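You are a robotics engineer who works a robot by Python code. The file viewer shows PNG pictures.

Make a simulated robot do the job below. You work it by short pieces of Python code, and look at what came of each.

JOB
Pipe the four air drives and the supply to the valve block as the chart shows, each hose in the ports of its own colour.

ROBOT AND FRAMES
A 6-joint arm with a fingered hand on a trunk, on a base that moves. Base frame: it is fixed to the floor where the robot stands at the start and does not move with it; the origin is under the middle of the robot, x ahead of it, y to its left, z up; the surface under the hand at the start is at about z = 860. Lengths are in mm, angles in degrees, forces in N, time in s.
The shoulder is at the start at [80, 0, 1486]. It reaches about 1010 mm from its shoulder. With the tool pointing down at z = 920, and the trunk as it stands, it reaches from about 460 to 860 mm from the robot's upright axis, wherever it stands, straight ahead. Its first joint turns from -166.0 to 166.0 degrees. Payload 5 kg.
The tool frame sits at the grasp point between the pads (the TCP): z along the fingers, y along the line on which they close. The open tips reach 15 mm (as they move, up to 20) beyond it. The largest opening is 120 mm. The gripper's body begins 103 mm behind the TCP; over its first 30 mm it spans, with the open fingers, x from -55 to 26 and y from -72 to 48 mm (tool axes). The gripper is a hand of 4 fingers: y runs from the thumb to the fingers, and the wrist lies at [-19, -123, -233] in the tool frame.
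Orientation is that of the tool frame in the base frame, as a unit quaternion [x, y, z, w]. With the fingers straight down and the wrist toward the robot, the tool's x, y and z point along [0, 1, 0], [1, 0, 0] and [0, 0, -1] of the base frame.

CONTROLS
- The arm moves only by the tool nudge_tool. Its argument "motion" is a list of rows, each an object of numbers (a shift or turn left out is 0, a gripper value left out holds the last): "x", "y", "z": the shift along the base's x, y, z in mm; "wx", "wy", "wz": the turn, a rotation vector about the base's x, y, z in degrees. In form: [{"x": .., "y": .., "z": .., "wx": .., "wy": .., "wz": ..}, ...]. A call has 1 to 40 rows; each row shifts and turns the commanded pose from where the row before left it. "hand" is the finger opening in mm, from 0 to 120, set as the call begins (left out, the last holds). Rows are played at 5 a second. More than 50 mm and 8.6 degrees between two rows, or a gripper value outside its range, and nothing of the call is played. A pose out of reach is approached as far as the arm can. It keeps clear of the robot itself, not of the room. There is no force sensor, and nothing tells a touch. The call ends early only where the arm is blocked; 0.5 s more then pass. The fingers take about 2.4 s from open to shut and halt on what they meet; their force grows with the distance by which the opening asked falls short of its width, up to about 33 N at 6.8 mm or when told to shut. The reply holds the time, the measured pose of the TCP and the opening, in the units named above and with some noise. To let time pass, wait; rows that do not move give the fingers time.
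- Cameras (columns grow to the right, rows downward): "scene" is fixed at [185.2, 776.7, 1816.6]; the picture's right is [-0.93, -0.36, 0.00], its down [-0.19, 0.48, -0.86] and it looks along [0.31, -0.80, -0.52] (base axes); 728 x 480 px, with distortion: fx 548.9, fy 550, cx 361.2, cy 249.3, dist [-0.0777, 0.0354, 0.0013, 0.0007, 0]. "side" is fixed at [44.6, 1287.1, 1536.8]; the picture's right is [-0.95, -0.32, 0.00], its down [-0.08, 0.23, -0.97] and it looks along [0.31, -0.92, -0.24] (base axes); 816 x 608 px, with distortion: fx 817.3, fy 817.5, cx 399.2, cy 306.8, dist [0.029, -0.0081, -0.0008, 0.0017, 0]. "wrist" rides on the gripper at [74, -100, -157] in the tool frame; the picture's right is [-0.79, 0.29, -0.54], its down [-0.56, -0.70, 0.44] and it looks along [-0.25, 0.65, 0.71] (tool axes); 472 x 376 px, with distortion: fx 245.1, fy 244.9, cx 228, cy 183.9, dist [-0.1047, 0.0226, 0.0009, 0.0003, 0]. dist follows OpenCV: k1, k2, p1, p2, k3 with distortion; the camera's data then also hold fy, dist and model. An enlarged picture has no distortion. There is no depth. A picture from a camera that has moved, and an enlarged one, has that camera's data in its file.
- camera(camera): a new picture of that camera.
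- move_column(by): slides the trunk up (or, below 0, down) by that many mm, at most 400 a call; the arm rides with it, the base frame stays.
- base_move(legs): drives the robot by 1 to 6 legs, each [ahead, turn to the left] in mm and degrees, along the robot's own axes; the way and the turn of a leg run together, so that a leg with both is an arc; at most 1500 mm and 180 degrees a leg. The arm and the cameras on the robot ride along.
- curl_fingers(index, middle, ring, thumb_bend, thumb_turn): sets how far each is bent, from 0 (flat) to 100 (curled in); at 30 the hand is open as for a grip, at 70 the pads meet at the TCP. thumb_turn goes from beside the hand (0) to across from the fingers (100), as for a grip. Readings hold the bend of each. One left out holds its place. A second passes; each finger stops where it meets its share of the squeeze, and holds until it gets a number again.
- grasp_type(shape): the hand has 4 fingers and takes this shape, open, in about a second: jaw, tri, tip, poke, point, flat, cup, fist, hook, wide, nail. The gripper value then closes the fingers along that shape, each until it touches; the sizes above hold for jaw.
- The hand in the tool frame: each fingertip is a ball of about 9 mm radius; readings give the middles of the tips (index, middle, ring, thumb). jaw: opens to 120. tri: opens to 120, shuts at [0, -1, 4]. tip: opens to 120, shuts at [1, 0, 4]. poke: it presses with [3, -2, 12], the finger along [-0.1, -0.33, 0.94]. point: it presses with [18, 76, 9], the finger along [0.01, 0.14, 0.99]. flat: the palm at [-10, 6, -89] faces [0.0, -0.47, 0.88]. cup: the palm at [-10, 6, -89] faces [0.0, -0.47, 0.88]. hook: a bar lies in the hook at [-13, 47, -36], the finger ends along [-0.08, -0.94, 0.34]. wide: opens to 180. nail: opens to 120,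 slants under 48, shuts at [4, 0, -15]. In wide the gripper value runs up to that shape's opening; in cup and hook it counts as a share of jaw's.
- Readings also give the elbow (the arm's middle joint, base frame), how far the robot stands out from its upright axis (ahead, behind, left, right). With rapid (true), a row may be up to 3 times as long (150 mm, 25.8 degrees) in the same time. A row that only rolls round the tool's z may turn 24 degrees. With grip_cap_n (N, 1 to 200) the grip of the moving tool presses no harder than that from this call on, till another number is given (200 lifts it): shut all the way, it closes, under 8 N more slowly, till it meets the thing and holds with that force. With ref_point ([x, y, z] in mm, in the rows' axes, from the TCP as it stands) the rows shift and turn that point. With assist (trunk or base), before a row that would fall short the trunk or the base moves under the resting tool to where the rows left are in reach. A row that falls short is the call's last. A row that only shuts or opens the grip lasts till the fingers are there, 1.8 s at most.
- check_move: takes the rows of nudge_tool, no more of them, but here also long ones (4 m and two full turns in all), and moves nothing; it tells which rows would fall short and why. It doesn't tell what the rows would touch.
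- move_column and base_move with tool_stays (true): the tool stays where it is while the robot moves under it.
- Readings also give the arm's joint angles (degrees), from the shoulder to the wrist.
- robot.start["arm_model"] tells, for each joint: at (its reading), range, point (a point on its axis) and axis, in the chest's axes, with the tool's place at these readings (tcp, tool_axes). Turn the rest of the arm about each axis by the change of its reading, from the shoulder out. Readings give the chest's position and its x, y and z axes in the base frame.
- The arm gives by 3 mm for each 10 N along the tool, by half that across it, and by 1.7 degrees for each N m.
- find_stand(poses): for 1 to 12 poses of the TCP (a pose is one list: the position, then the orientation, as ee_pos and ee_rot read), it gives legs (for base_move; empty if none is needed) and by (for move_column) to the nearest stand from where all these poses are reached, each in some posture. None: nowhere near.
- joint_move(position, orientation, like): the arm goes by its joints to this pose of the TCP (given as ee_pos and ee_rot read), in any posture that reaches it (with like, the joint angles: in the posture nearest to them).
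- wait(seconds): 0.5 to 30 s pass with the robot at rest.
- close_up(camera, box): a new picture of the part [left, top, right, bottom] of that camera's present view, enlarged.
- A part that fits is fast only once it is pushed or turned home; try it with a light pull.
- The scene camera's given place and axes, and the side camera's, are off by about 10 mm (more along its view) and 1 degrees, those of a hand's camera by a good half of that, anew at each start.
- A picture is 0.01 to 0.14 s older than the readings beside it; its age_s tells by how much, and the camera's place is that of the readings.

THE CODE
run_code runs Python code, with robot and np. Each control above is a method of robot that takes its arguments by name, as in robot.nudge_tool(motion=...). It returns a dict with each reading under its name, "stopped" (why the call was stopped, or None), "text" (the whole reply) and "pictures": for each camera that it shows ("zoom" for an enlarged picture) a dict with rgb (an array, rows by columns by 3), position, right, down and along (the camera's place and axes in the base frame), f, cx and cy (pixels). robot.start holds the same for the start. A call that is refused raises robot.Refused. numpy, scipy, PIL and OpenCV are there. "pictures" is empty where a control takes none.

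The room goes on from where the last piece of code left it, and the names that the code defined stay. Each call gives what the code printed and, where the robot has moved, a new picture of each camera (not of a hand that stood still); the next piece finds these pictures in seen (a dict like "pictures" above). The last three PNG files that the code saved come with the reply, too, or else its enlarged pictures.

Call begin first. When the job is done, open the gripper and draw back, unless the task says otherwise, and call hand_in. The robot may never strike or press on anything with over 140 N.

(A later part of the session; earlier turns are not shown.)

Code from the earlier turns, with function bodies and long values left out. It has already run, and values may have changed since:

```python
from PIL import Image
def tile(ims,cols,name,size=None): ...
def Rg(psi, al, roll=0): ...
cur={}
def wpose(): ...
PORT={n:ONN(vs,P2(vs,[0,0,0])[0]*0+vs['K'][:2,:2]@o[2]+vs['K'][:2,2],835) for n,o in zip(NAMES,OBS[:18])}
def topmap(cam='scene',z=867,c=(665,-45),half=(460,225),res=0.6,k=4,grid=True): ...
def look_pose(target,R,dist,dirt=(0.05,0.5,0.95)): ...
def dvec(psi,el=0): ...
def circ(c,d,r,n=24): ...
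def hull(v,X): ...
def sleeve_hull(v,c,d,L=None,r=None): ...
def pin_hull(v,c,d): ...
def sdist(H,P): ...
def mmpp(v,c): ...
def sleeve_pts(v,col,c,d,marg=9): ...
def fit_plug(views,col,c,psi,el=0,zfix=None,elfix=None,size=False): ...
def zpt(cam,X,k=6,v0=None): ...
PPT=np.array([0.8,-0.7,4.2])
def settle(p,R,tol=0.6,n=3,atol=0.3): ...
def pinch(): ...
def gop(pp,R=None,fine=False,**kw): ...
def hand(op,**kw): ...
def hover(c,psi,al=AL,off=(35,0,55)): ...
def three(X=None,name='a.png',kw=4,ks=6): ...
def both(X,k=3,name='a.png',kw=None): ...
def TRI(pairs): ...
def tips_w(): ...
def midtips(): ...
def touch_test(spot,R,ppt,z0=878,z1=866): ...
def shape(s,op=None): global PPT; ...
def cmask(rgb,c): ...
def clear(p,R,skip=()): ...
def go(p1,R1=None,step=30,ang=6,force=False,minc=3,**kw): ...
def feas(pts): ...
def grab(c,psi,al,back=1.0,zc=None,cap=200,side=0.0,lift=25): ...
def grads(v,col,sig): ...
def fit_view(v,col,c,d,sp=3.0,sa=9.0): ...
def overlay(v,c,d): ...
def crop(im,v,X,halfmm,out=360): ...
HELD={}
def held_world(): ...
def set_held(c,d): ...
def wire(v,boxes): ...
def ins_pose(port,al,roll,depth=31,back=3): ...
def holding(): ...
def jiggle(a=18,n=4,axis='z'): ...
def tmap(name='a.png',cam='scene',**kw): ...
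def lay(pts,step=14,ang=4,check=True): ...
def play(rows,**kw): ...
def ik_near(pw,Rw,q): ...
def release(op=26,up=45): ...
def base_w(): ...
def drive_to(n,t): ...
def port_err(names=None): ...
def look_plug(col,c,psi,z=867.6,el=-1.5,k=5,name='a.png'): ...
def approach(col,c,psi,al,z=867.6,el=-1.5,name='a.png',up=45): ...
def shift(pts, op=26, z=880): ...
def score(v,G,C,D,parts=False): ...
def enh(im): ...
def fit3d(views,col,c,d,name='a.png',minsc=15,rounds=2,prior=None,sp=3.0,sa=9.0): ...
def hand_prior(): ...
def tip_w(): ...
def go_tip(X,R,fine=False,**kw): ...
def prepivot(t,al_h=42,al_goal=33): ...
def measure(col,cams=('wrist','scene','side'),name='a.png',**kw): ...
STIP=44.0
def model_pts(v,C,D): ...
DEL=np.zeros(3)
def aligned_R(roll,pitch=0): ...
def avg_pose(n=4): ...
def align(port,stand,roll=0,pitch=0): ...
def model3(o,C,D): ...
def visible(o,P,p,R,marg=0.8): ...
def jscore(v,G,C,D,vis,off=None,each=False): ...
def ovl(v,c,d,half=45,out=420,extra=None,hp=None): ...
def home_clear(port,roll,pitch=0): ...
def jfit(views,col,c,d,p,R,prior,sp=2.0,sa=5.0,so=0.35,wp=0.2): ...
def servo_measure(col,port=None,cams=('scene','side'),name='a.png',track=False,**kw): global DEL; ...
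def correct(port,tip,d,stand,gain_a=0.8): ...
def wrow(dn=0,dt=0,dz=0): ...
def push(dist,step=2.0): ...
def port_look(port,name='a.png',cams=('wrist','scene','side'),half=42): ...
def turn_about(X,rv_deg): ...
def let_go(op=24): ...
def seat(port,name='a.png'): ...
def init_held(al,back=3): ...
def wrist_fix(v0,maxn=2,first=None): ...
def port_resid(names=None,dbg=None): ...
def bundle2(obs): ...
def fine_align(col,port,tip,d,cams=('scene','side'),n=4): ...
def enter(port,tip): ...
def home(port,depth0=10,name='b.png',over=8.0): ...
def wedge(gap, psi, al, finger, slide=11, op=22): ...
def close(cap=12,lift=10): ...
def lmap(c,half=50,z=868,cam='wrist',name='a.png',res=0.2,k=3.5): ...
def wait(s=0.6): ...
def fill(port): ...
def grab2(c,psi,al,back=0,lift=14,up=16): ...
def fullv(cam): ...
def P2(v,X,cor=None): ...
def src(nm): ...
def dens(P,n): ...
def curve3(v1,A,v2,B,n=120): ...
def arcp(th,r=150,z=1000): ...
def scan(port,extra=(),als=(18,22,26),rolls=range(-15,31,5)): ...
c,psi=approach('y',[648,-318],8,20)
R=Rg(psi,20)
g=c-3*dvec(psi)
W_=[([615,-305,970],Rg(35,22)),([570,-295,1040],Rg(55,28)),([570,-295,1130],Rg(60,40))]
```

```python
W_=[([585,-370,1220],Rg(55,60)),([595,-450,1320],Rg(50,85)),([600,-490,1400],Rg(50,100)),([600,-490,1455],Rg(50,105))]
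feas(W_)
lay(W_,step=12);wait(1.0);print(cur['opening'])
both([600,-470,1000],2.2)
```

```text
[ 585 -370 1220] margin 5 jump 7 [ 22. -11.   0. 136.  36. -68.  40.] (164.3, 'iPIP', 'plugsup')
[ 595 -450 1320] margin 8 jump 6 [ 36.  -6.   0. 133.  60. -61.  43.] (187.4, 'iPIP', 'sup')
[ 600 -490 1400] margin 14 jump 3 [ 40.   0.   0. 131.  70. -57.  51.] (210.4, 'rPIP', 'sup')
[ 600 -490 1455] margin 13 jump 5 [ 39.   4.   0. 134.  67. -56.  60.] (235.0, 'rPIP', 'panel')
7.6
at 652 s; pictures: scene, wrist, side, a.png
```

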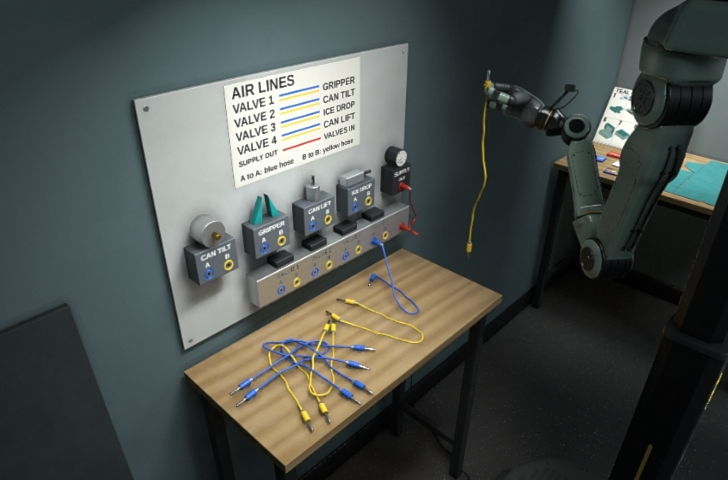

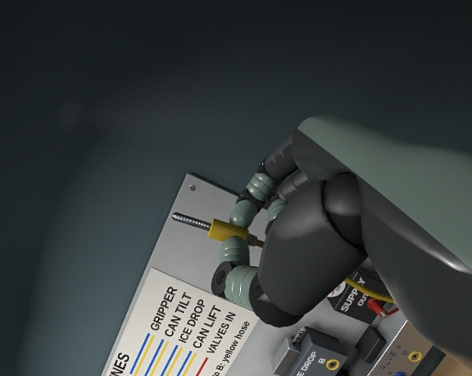

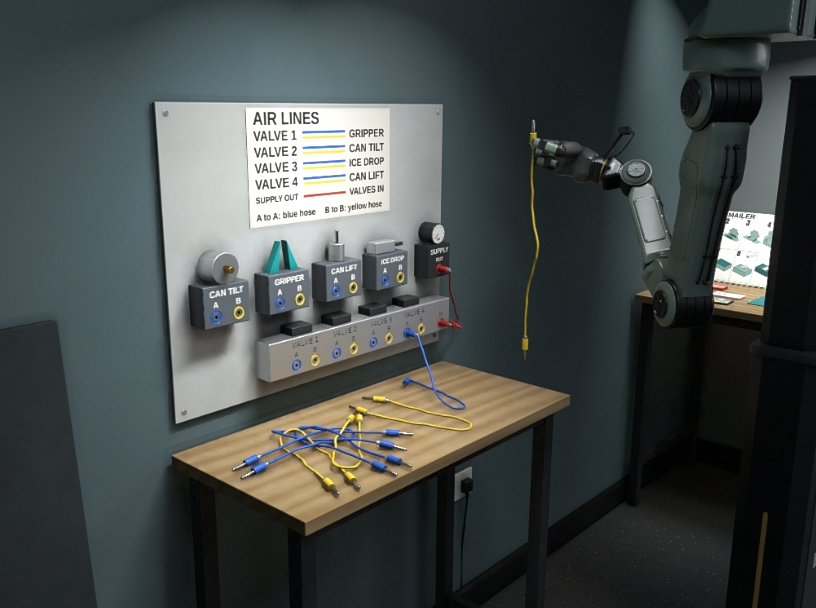

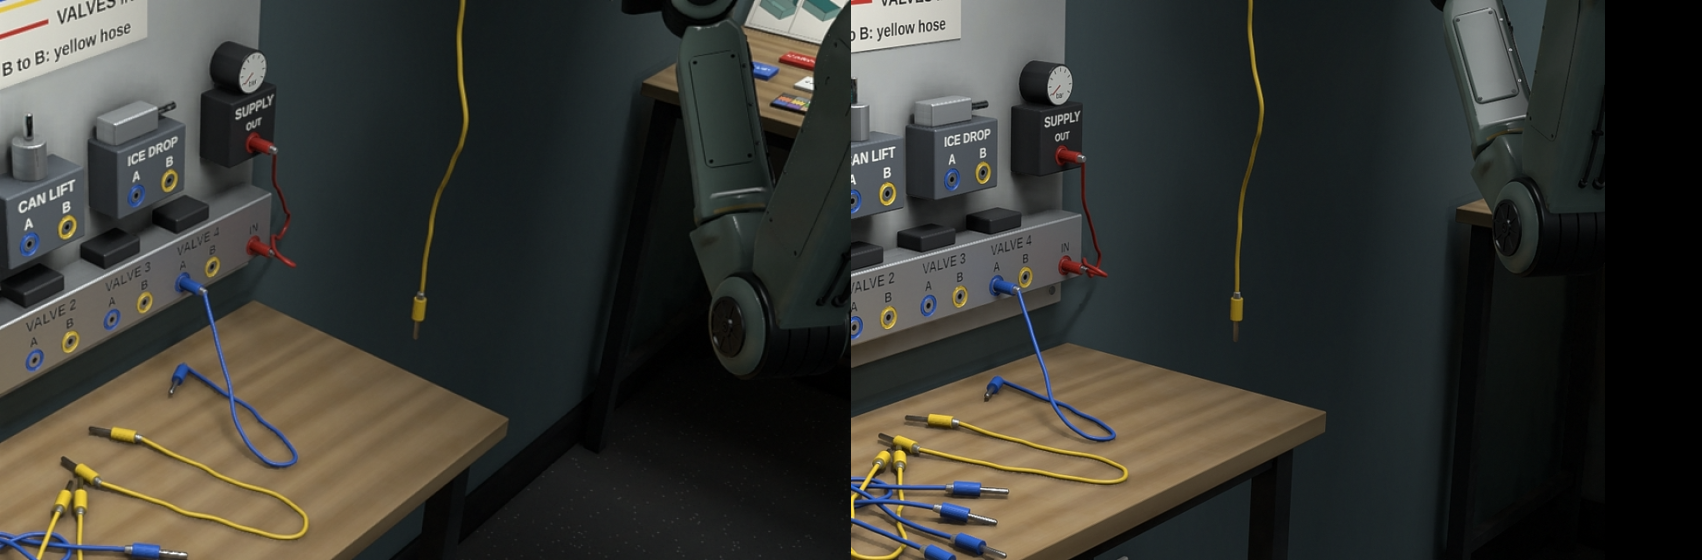

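```python
W1=[([580,-330,1450],Rg(55,105)),([555,-215,1445],Rg(65,105))]
W2=[([555,-215,1418],Rg(65,105)),([557,-250,1395],Rg(62,100)),([560,-300,1340],Rg(58,90)),([575,-380,1230],Rg(50,65)),([600,-420,1130],Rg(35,40))]
feas(W1+W2)
lay(W1,step=8,ang=3);wait(2.0)
a=both([555,-230,950],3,name='b.png')
lay(W2,step=10,ang=3);wait(0.5);print(cur['opening'])
both([580,-330,950],2.6)
```

```text
[ 580 -330 1450] margin 2 jump 5 [ 15.  -7.   0. 145.  47. -45.  70.] (232.4, 'iPIP', 'panel')
[ 555 -215 1445] margin 0 jump 5 [ -4.  -9.   0. 146.  36. -40.  75.] (244.8, 'iPIP', 'panel')
[ 555 -215 1418] margin 4 jump 6 [ -4. -12.   0. 143.  41. -35.  69.] (256.2, 'iPIP', 'panel')
[ 557 -250 1395] margin 3 jump 4 [  3. -14.   0. 144.  46. -40.  62.] (252.2, 'rPIP', 'sup')
[ 560 -300 1340] margin 2 jump 4 [ 14. -16.   0. 142.  50. -48.  51.] (229.9, 'rPIP', 'sup')
[ 575 -380 1230] margin 2 jump 4 [ 23. -15.   0. 138.  36. -62.  43.] (197.2, 'iPIP', 'plugsup')
[ 600 -420 1130] margin 4 jump 8 [  9. -10.   0. 130.  -4. -68.  59.] (164.7, 'iPIP', 'plugsup')
7.2
at 675 s; pictures: scene, wrist, side, b.png, a.png
```

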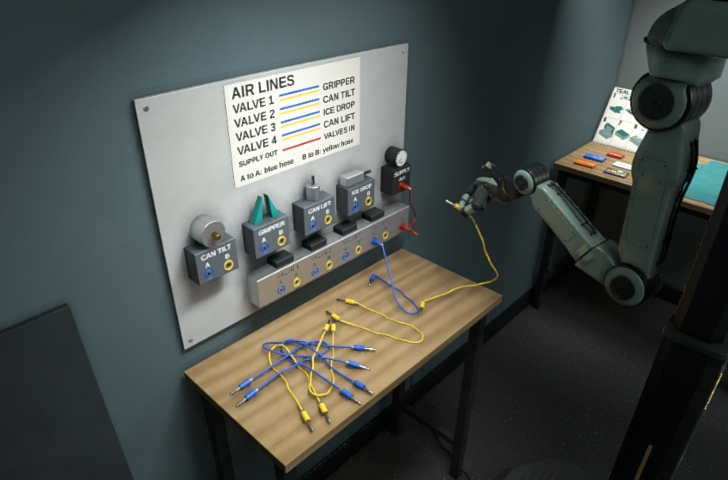

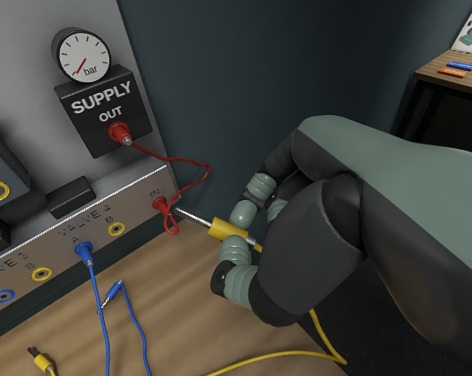

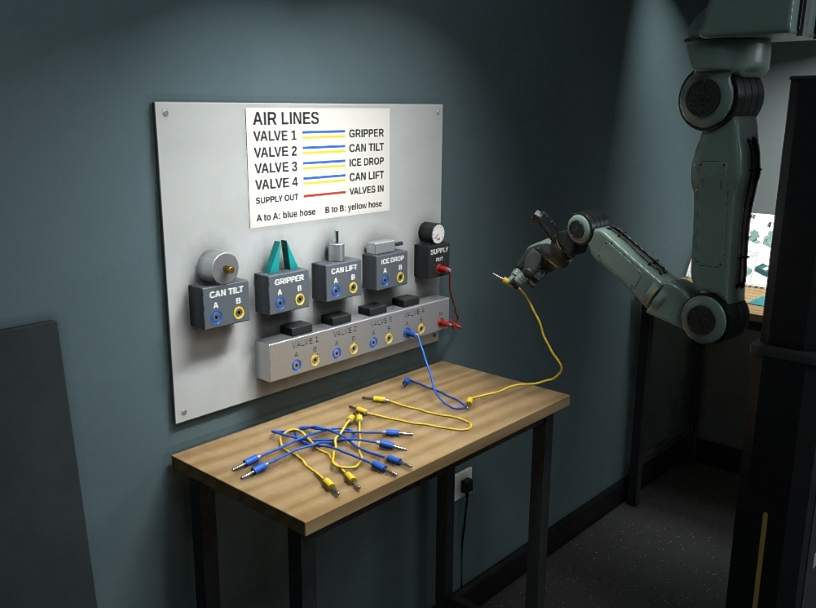

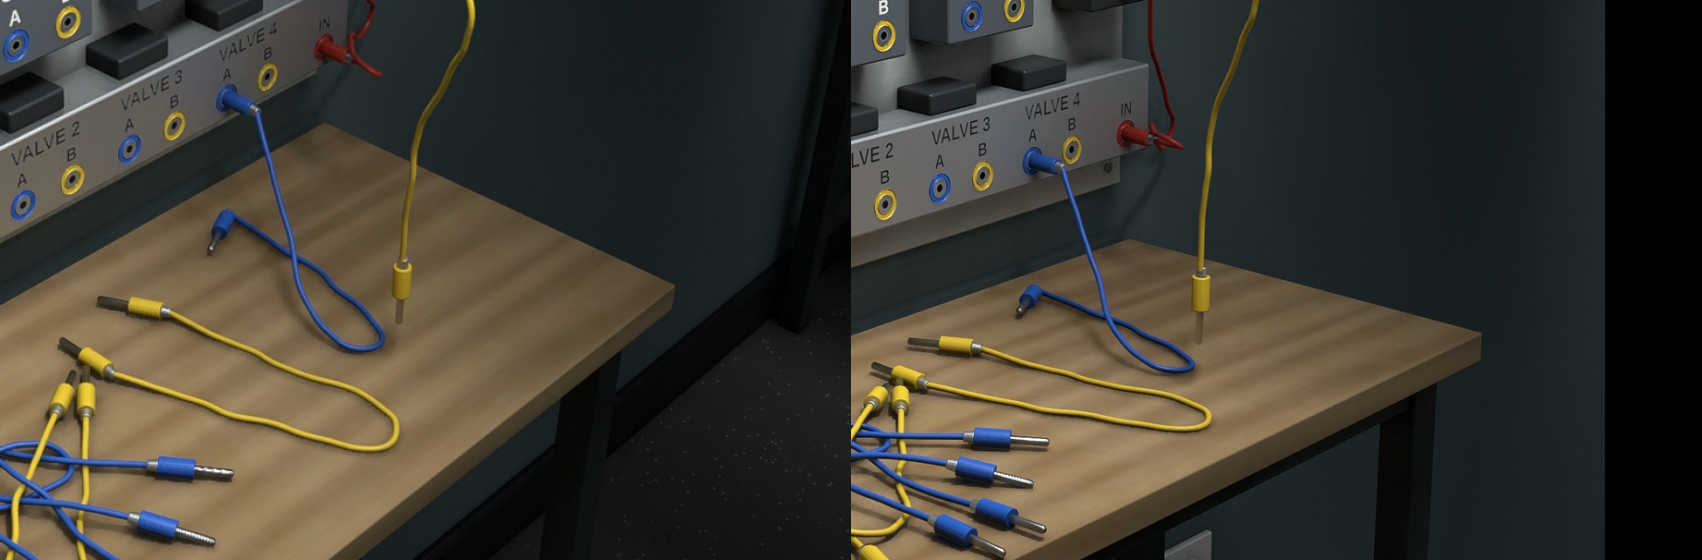

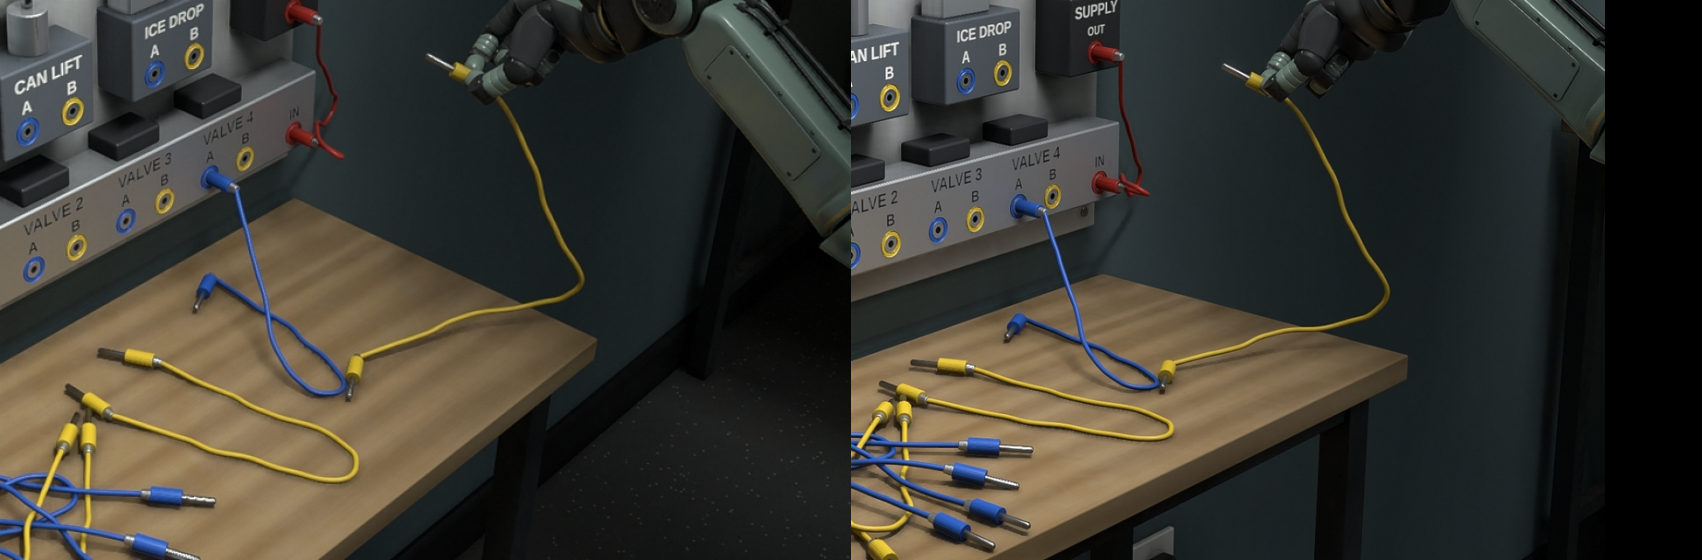

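```python
lay([([650,-385,1020],Rg(20,35)),([710,-345,950],Rg(5,38))],step=12)
init_held(18)
v=prepivot(-342,al_h=44,al_goal=37)
p_='V4B';col='y'
go_tip(PORT[p_]+[-32,0,0],Rg(10,28,10),step=12,ang=4);wait(0.8)
tip,d,vv=servo_measure(col,p_,sp=2.5,sa=6)
print([(r,home_clear(p_,r)[:2]) for r in (5,8,10,12,15,18)])
Image.fromarray(v['rgb']).save('b.png')
```

```text
raise 19.8
del [-0.1  0.4  0.1] ['V4B', 'V3B'] [('wr', 56, 0.62), ('sc', 38, 0.68), ('si', 50, 0.55)] off [ 4.2 -1.3 10.2] al 33.5 yaw -4.0
  tip-port [-27.3   5.9   0.7] dir t 15.3 z -4.7
[(5, (17.8, 'iPIP')), (8, (14.4, 'iPIP')), (10, (12.2, 'iPIP')), (12, (10.0, 'iPIP')), (15, (6.8, 'iPIP')), (18, (3.8, 'iPIP'))]
at 691 s; pictures: scene, wrist, side, a.png, b.png
```

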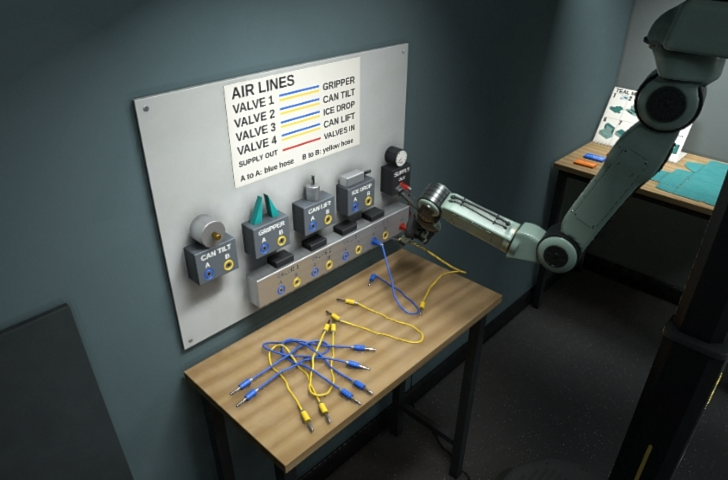

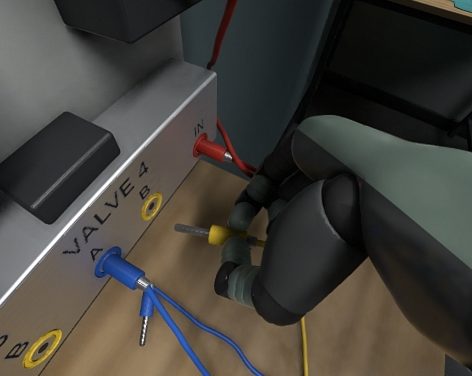

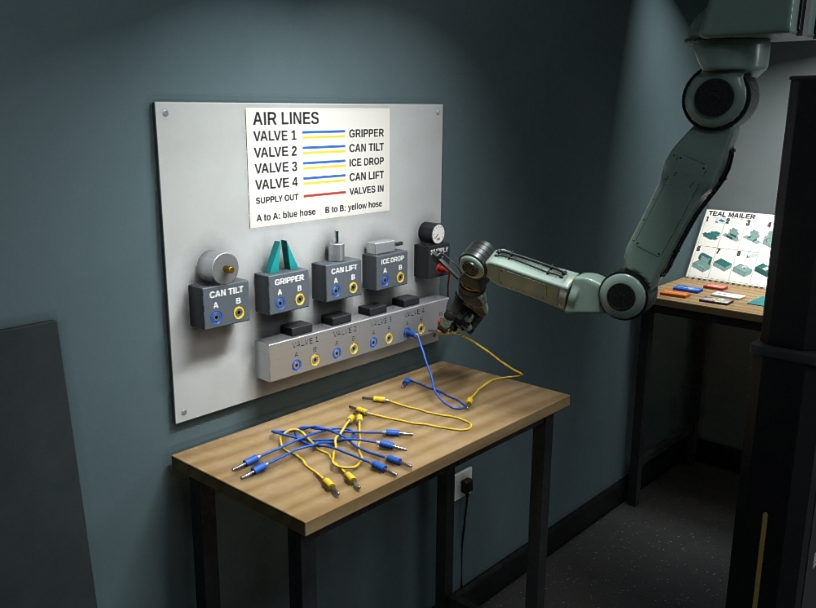

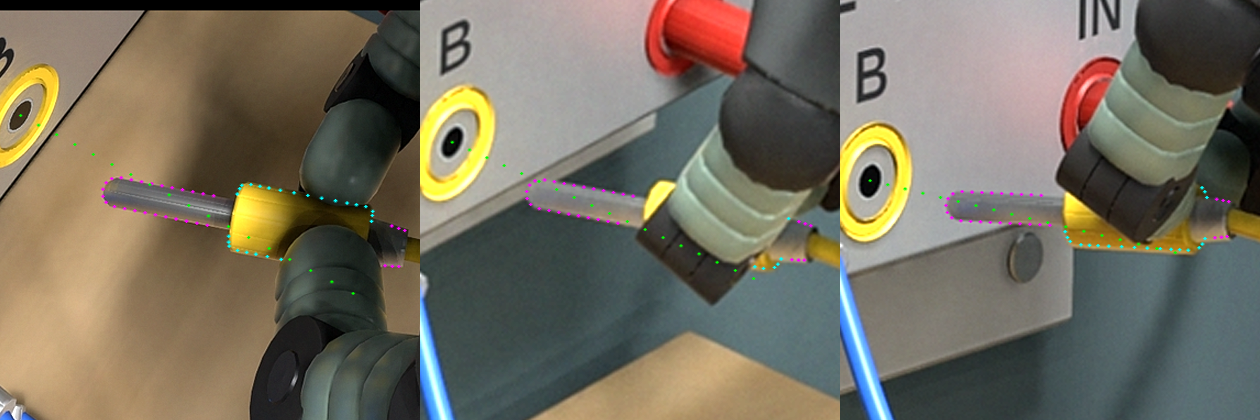

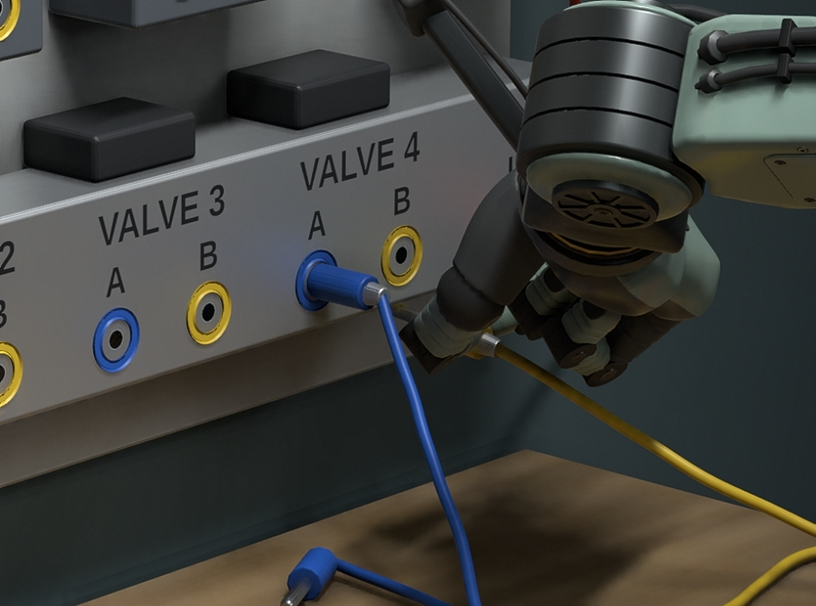

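```python
print(cur['opening'])
align(p_,14,11)
tip,d,vv=servo_measure(col,p_,track=True,sa=2,sp=1.5)
tip,d,ok=fine_align(col,p_,tip,d);print(ok,cur['opening'])
p,R=wpose();print([(dep,clear(p+DEL+[dep+(PORT[p_]-tip)[0],0,0],R)) for dep in (10,20,30)])
```

```text
1.3
del [ 0.4  0.7 -0.1] ['V4B'] [('wr', 56, 0.62), ('sc', 33, 0.5), ('si', 36, 0.43)] off [ 3.1 -1.5  9.9] al 33.5 yaw -4.3
  tip-port [-14.2   0.9  -0.1] dir t 0.6 z -0.3
del [1.4 0.5 0.4] ['V4B'] [('wr', 56, 0.57), ('sc', 31, 0.54), ('si', 36, 0.31)] off [ 2.6 -1.2  9.9] al 33.5 yaw -4.1
  tip-port [-7.5 -0.2  0.5] dir t -0.1 z -0.0
True 1.3
[(10, (23.0, 'iPIP', 'plugIN')), (20, (16.0, 'iPIP', 'plugIN')), (30, (11.5, 'iPIP', 'plugIN'))]
at 696 s; pictures: scene, wrist, side, a.png
```

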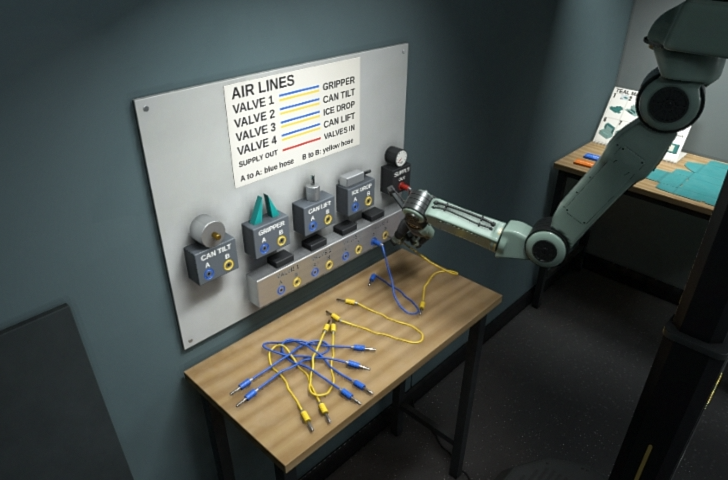

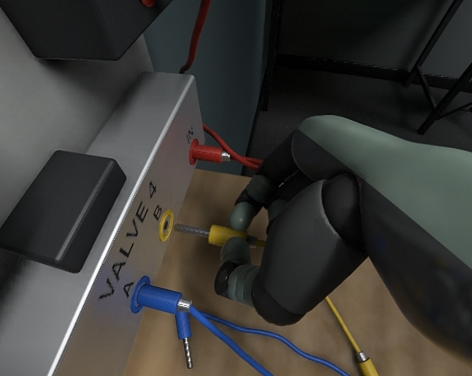

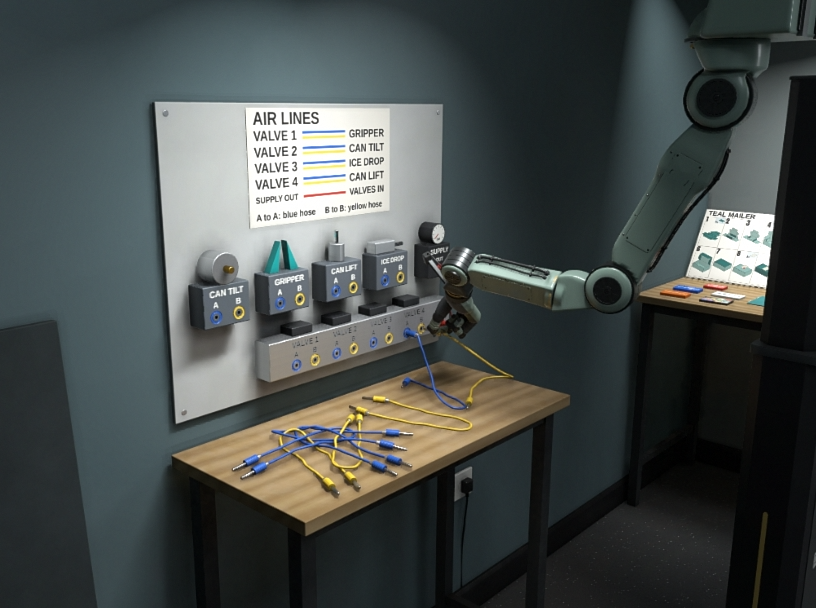

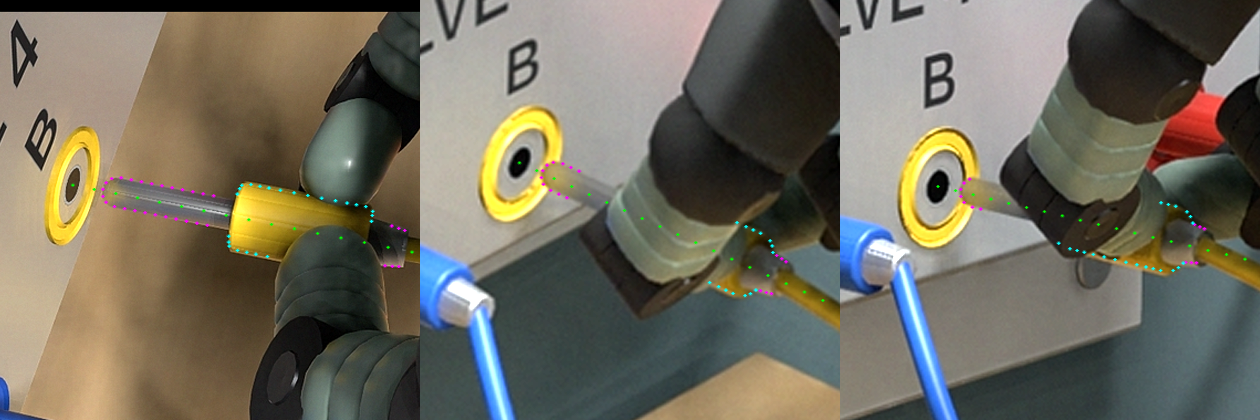

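```python
ok=enter(p_,tip);print(ok)
port_look(p_)
```

```text
home clearance (11.3, 'iPIP', 'plugIN')
push 17.508882930303685 moved [19.6 -1.   1.2] rot [-0.1 -0.1 -0.1] 0.0 [6.4, 8.6, -13.5] [-0.4, -15.9, -14.2]
True
at 699 s; pictures: scene, wrist, side, a.png
```

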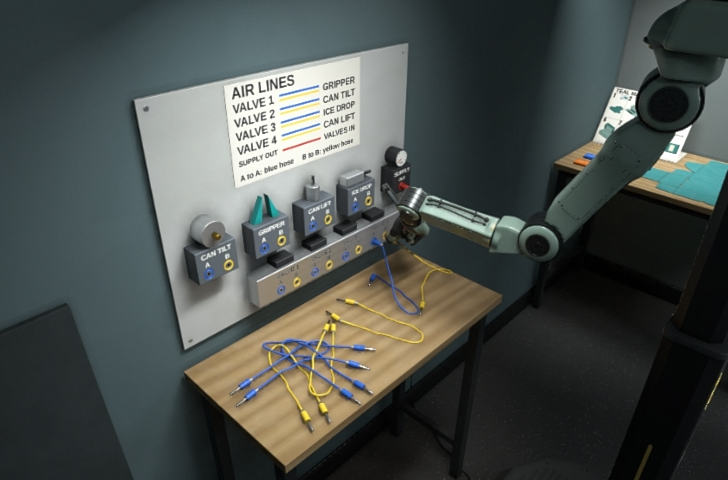

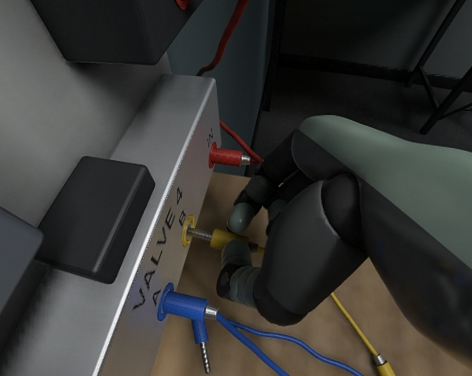

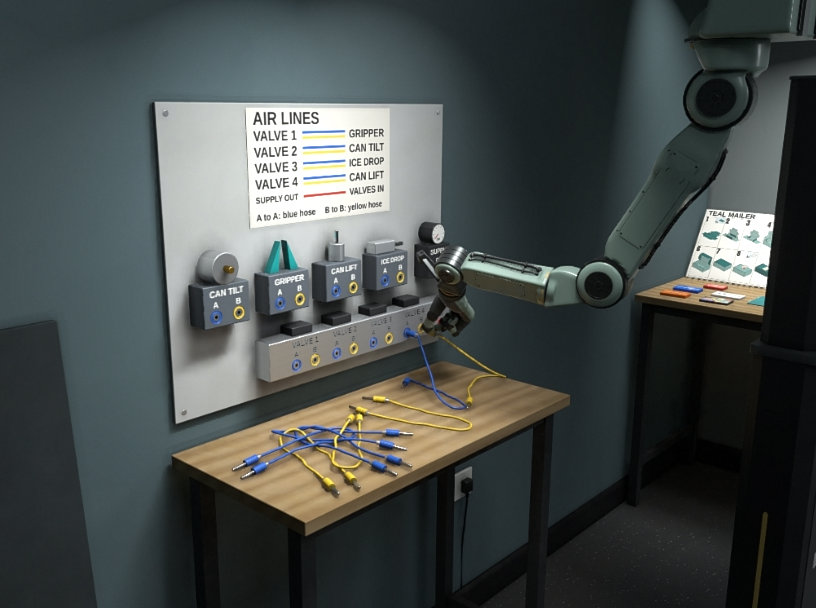

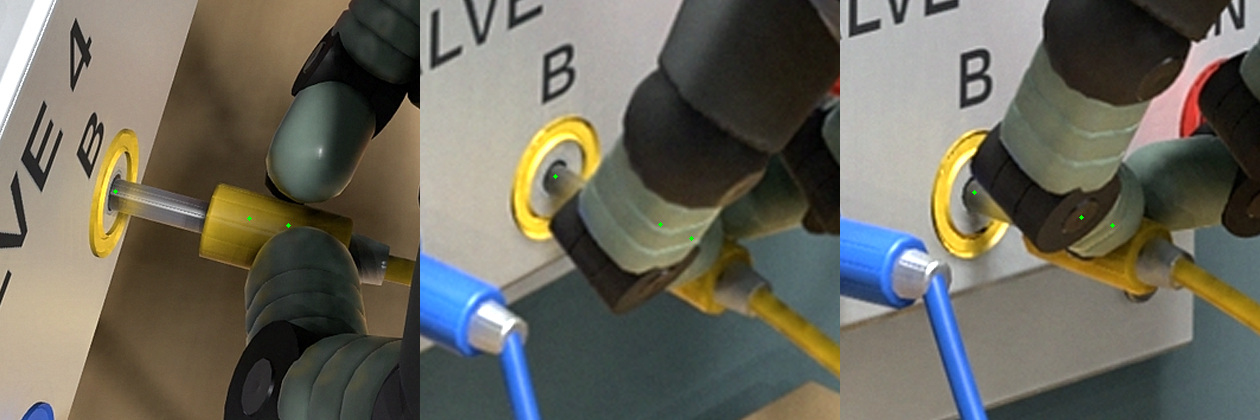

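```python
hand(17,grip_cap_n=200)
a=port_look(p_,None)
up=np.array([0,-np.sin(np.radians(11)),np.cos(np.radians(11))])
d_=-up*9+np.array([0,0,-0.5])
play([wrow(*(d_/4))]*4+[{}]);wait(0.4)
b=port_look(p_,None);tile(a+b,3,'a.png');print(pinch()+DEL-PORT[p_])
```

```text
opening 17.7 [3.9, 18.0, -13.7] [3.1, -18.9, -15.6]
[-40.545  -1.669  -1.802]
at 703 s; pictures: scene, wrist, side, a.png
```

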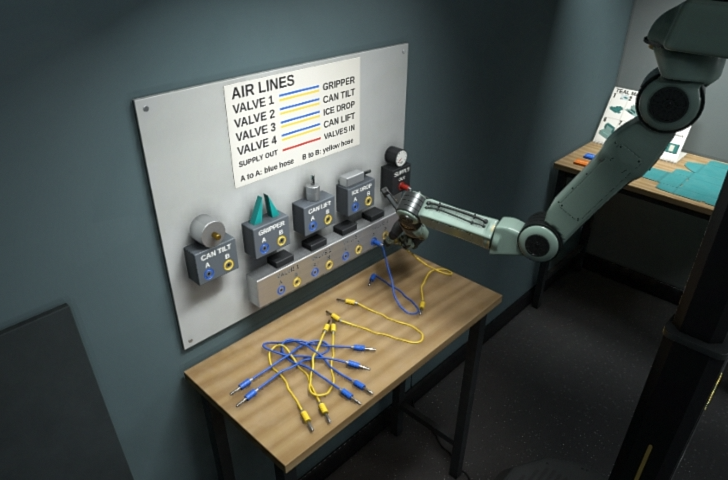

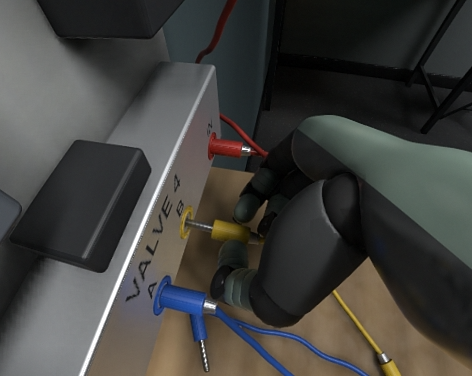

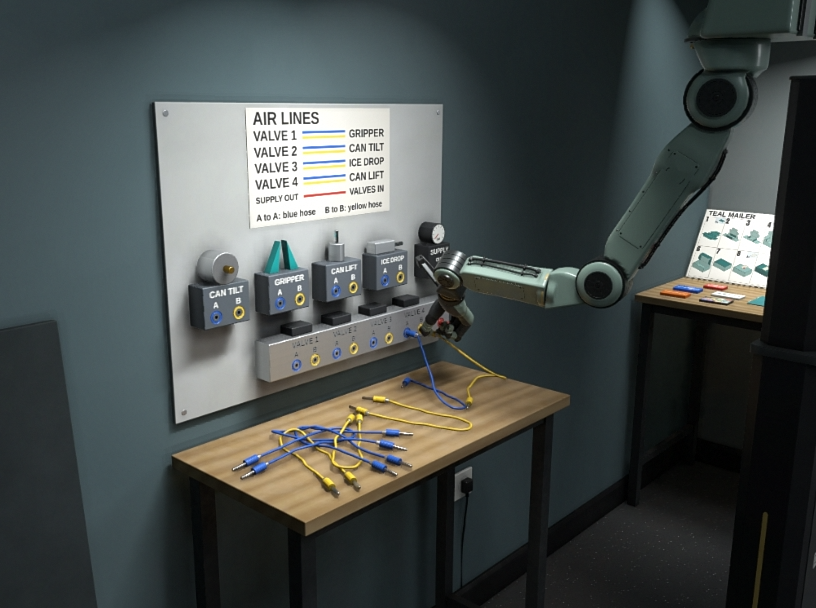

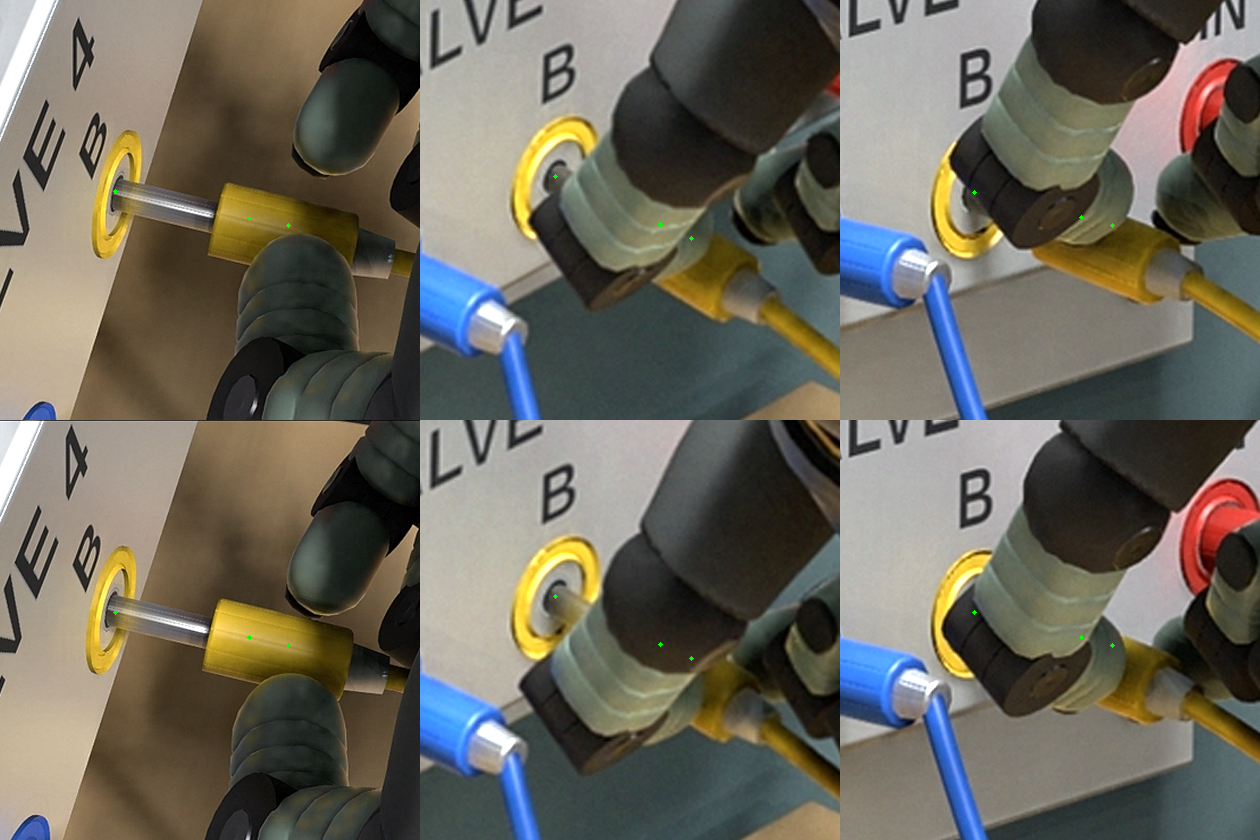

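```python
close(200,0)
play([dict(z=2.5)]*2+[{}]);wait(0.5)
p,R=wpose();HELD['d']=R.T@np.array([1.,0,0]);HELD['c']=R.T@(PORT[p_]+[9-STIP,0,0]-p-DEL)
tip,d,vv=servo_measure(col,p_,sp=1.5,sa=3)
```

```text
closed 5.8 [6.7, 12.6, -13.9] [2.3, -14.0, -16.0]
del [1.4 0.5 0.4] [] [('wr', 58, 0.4), ('sc', 28, 0.47), ('si', 33, 0.34)] off [0.6 1.9 7.8] al 35.9 yaw -1.3
  tip-port [ 7.  -2.6 -5.6] dir t -2.4 z -3.2
at 707 s; pictures: scene, wrist, side, a.png
```

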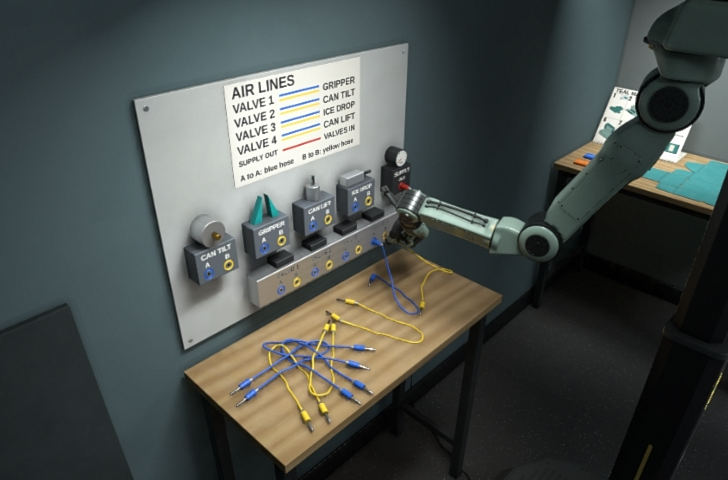

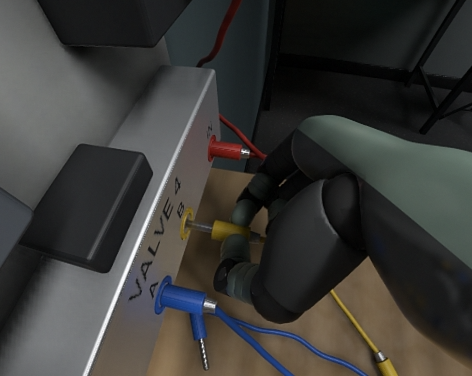

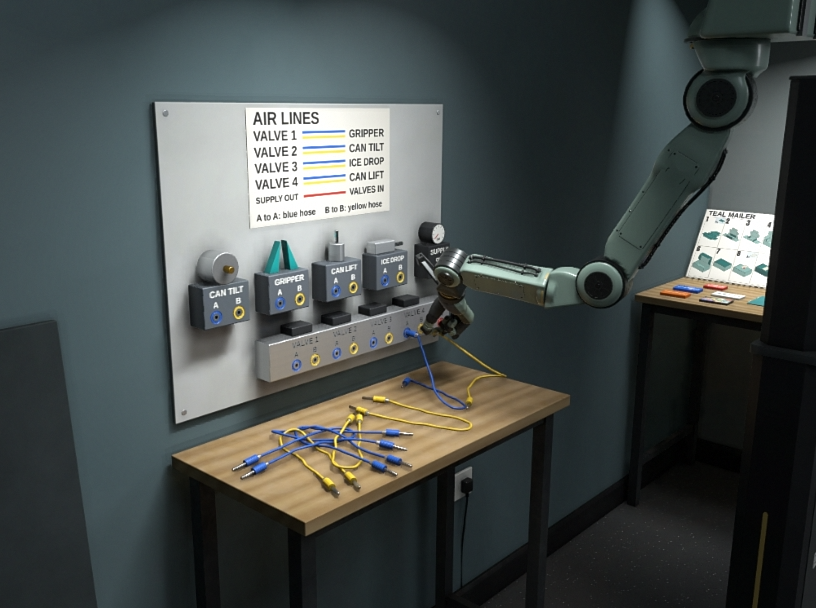

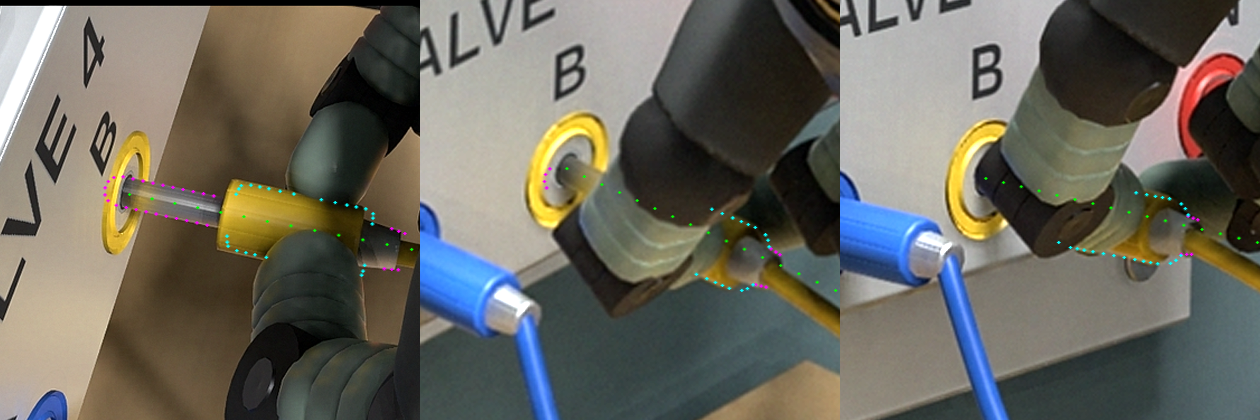

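```python
play([dict(z=2)]+[{}]);wait(0.3)
tot=home(p_)
port_look(p_)
```

```text
push 12 moved [ 9.2 -0.4 -1. ] rot [-0.  -0.1  0.1] 5.0 [6.7, 12.6, -13.9] [2.1, -13.9, -16.2]
push 8 moved [ 7.2 -0.3  0.7] rot [ 0.   0.  -0.1] 5.5 [6.7, 12.6, -13.9] [1.2, -13.9, -17.2]
push 4.0 moved [3.1 0.8 0.4] rot [0. 0. 0.] 5.5 [6.7, 12.6, -13.9] [1.2, -13.9, -17.2]
push 4.0 moved [ 2.6 -0.5 -0.7] rot [0. 0. 0.] 5.5 [6.7, 12.6, -13.9] [1.2, -13.9, -17.2]
travel 22.2 lag 5.8
push -9.265104667084188 moved [-1.8  1.2  0.6] rot [ 0.1 -0.   0.1] 4.3 [6.7, 12.6, -13.9] [1.5, -13.8, -16.6]
push 2.0 moved [ 0.1  0.  -0.5] rot [-0.1 -0.  -0. ] 4.1 [6.7, 12.6, -13.9] [1.5, -13.8, -16.6]
at 717 s; pictures: scene, wrist, side, b.png, a.png
```

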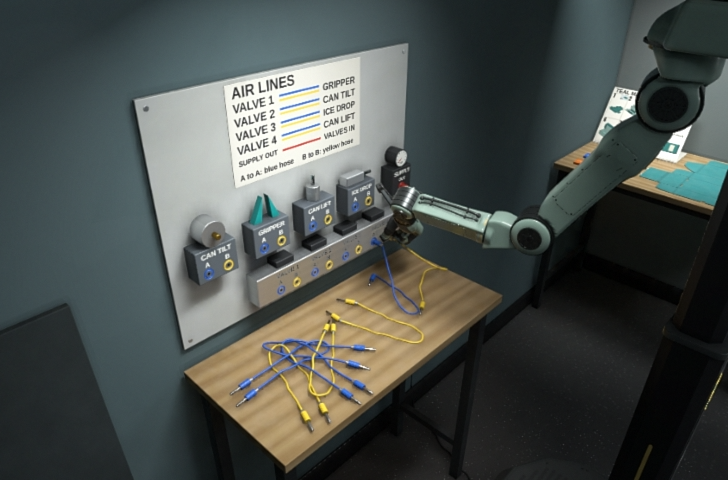

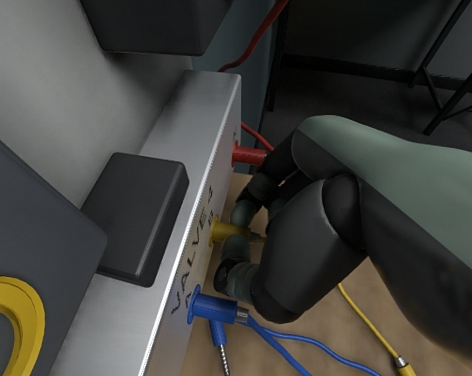

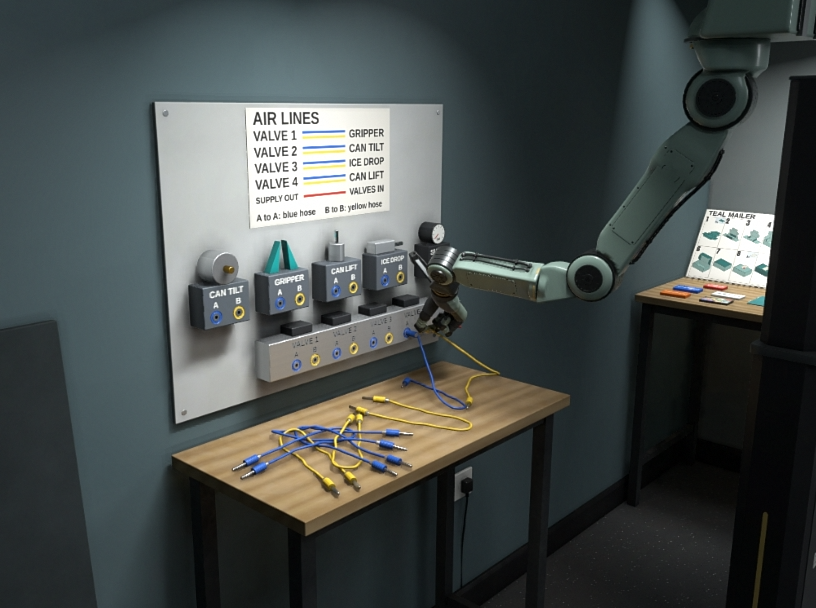

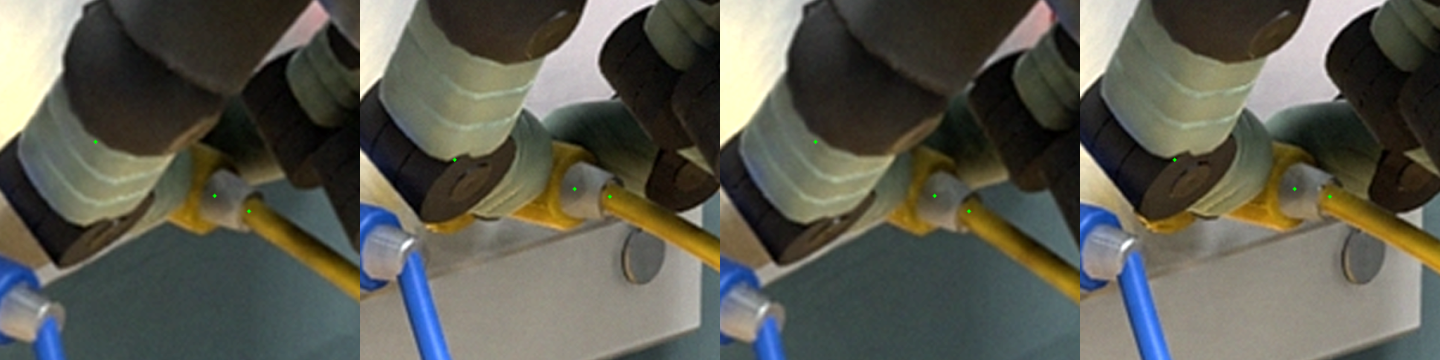

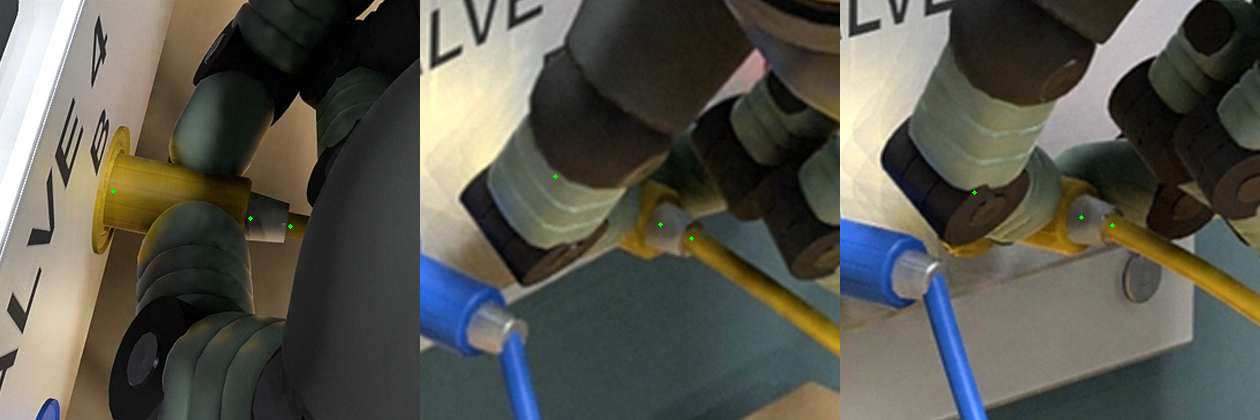

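```python
let_go(18);fill(p_)
lay([(pinch()+[-60,10,30],Rg(30,30)),([620,-330,1070],Rg(60,22))],step=15);wait(0.5)
ims=port_look('V4A',None,half=32)+port_look('V4B',None,half=32);tile(ims,3,'b.png',300)
tmap(c=(650,-150),half=(370,240),res=0.6)
```

```text
opening 19.5 [3.6, 17.9, -15.4] [1.6, -19.5, -17.1]
at 726 s; pictures: scene, wrist, side, b.png, a.png
```

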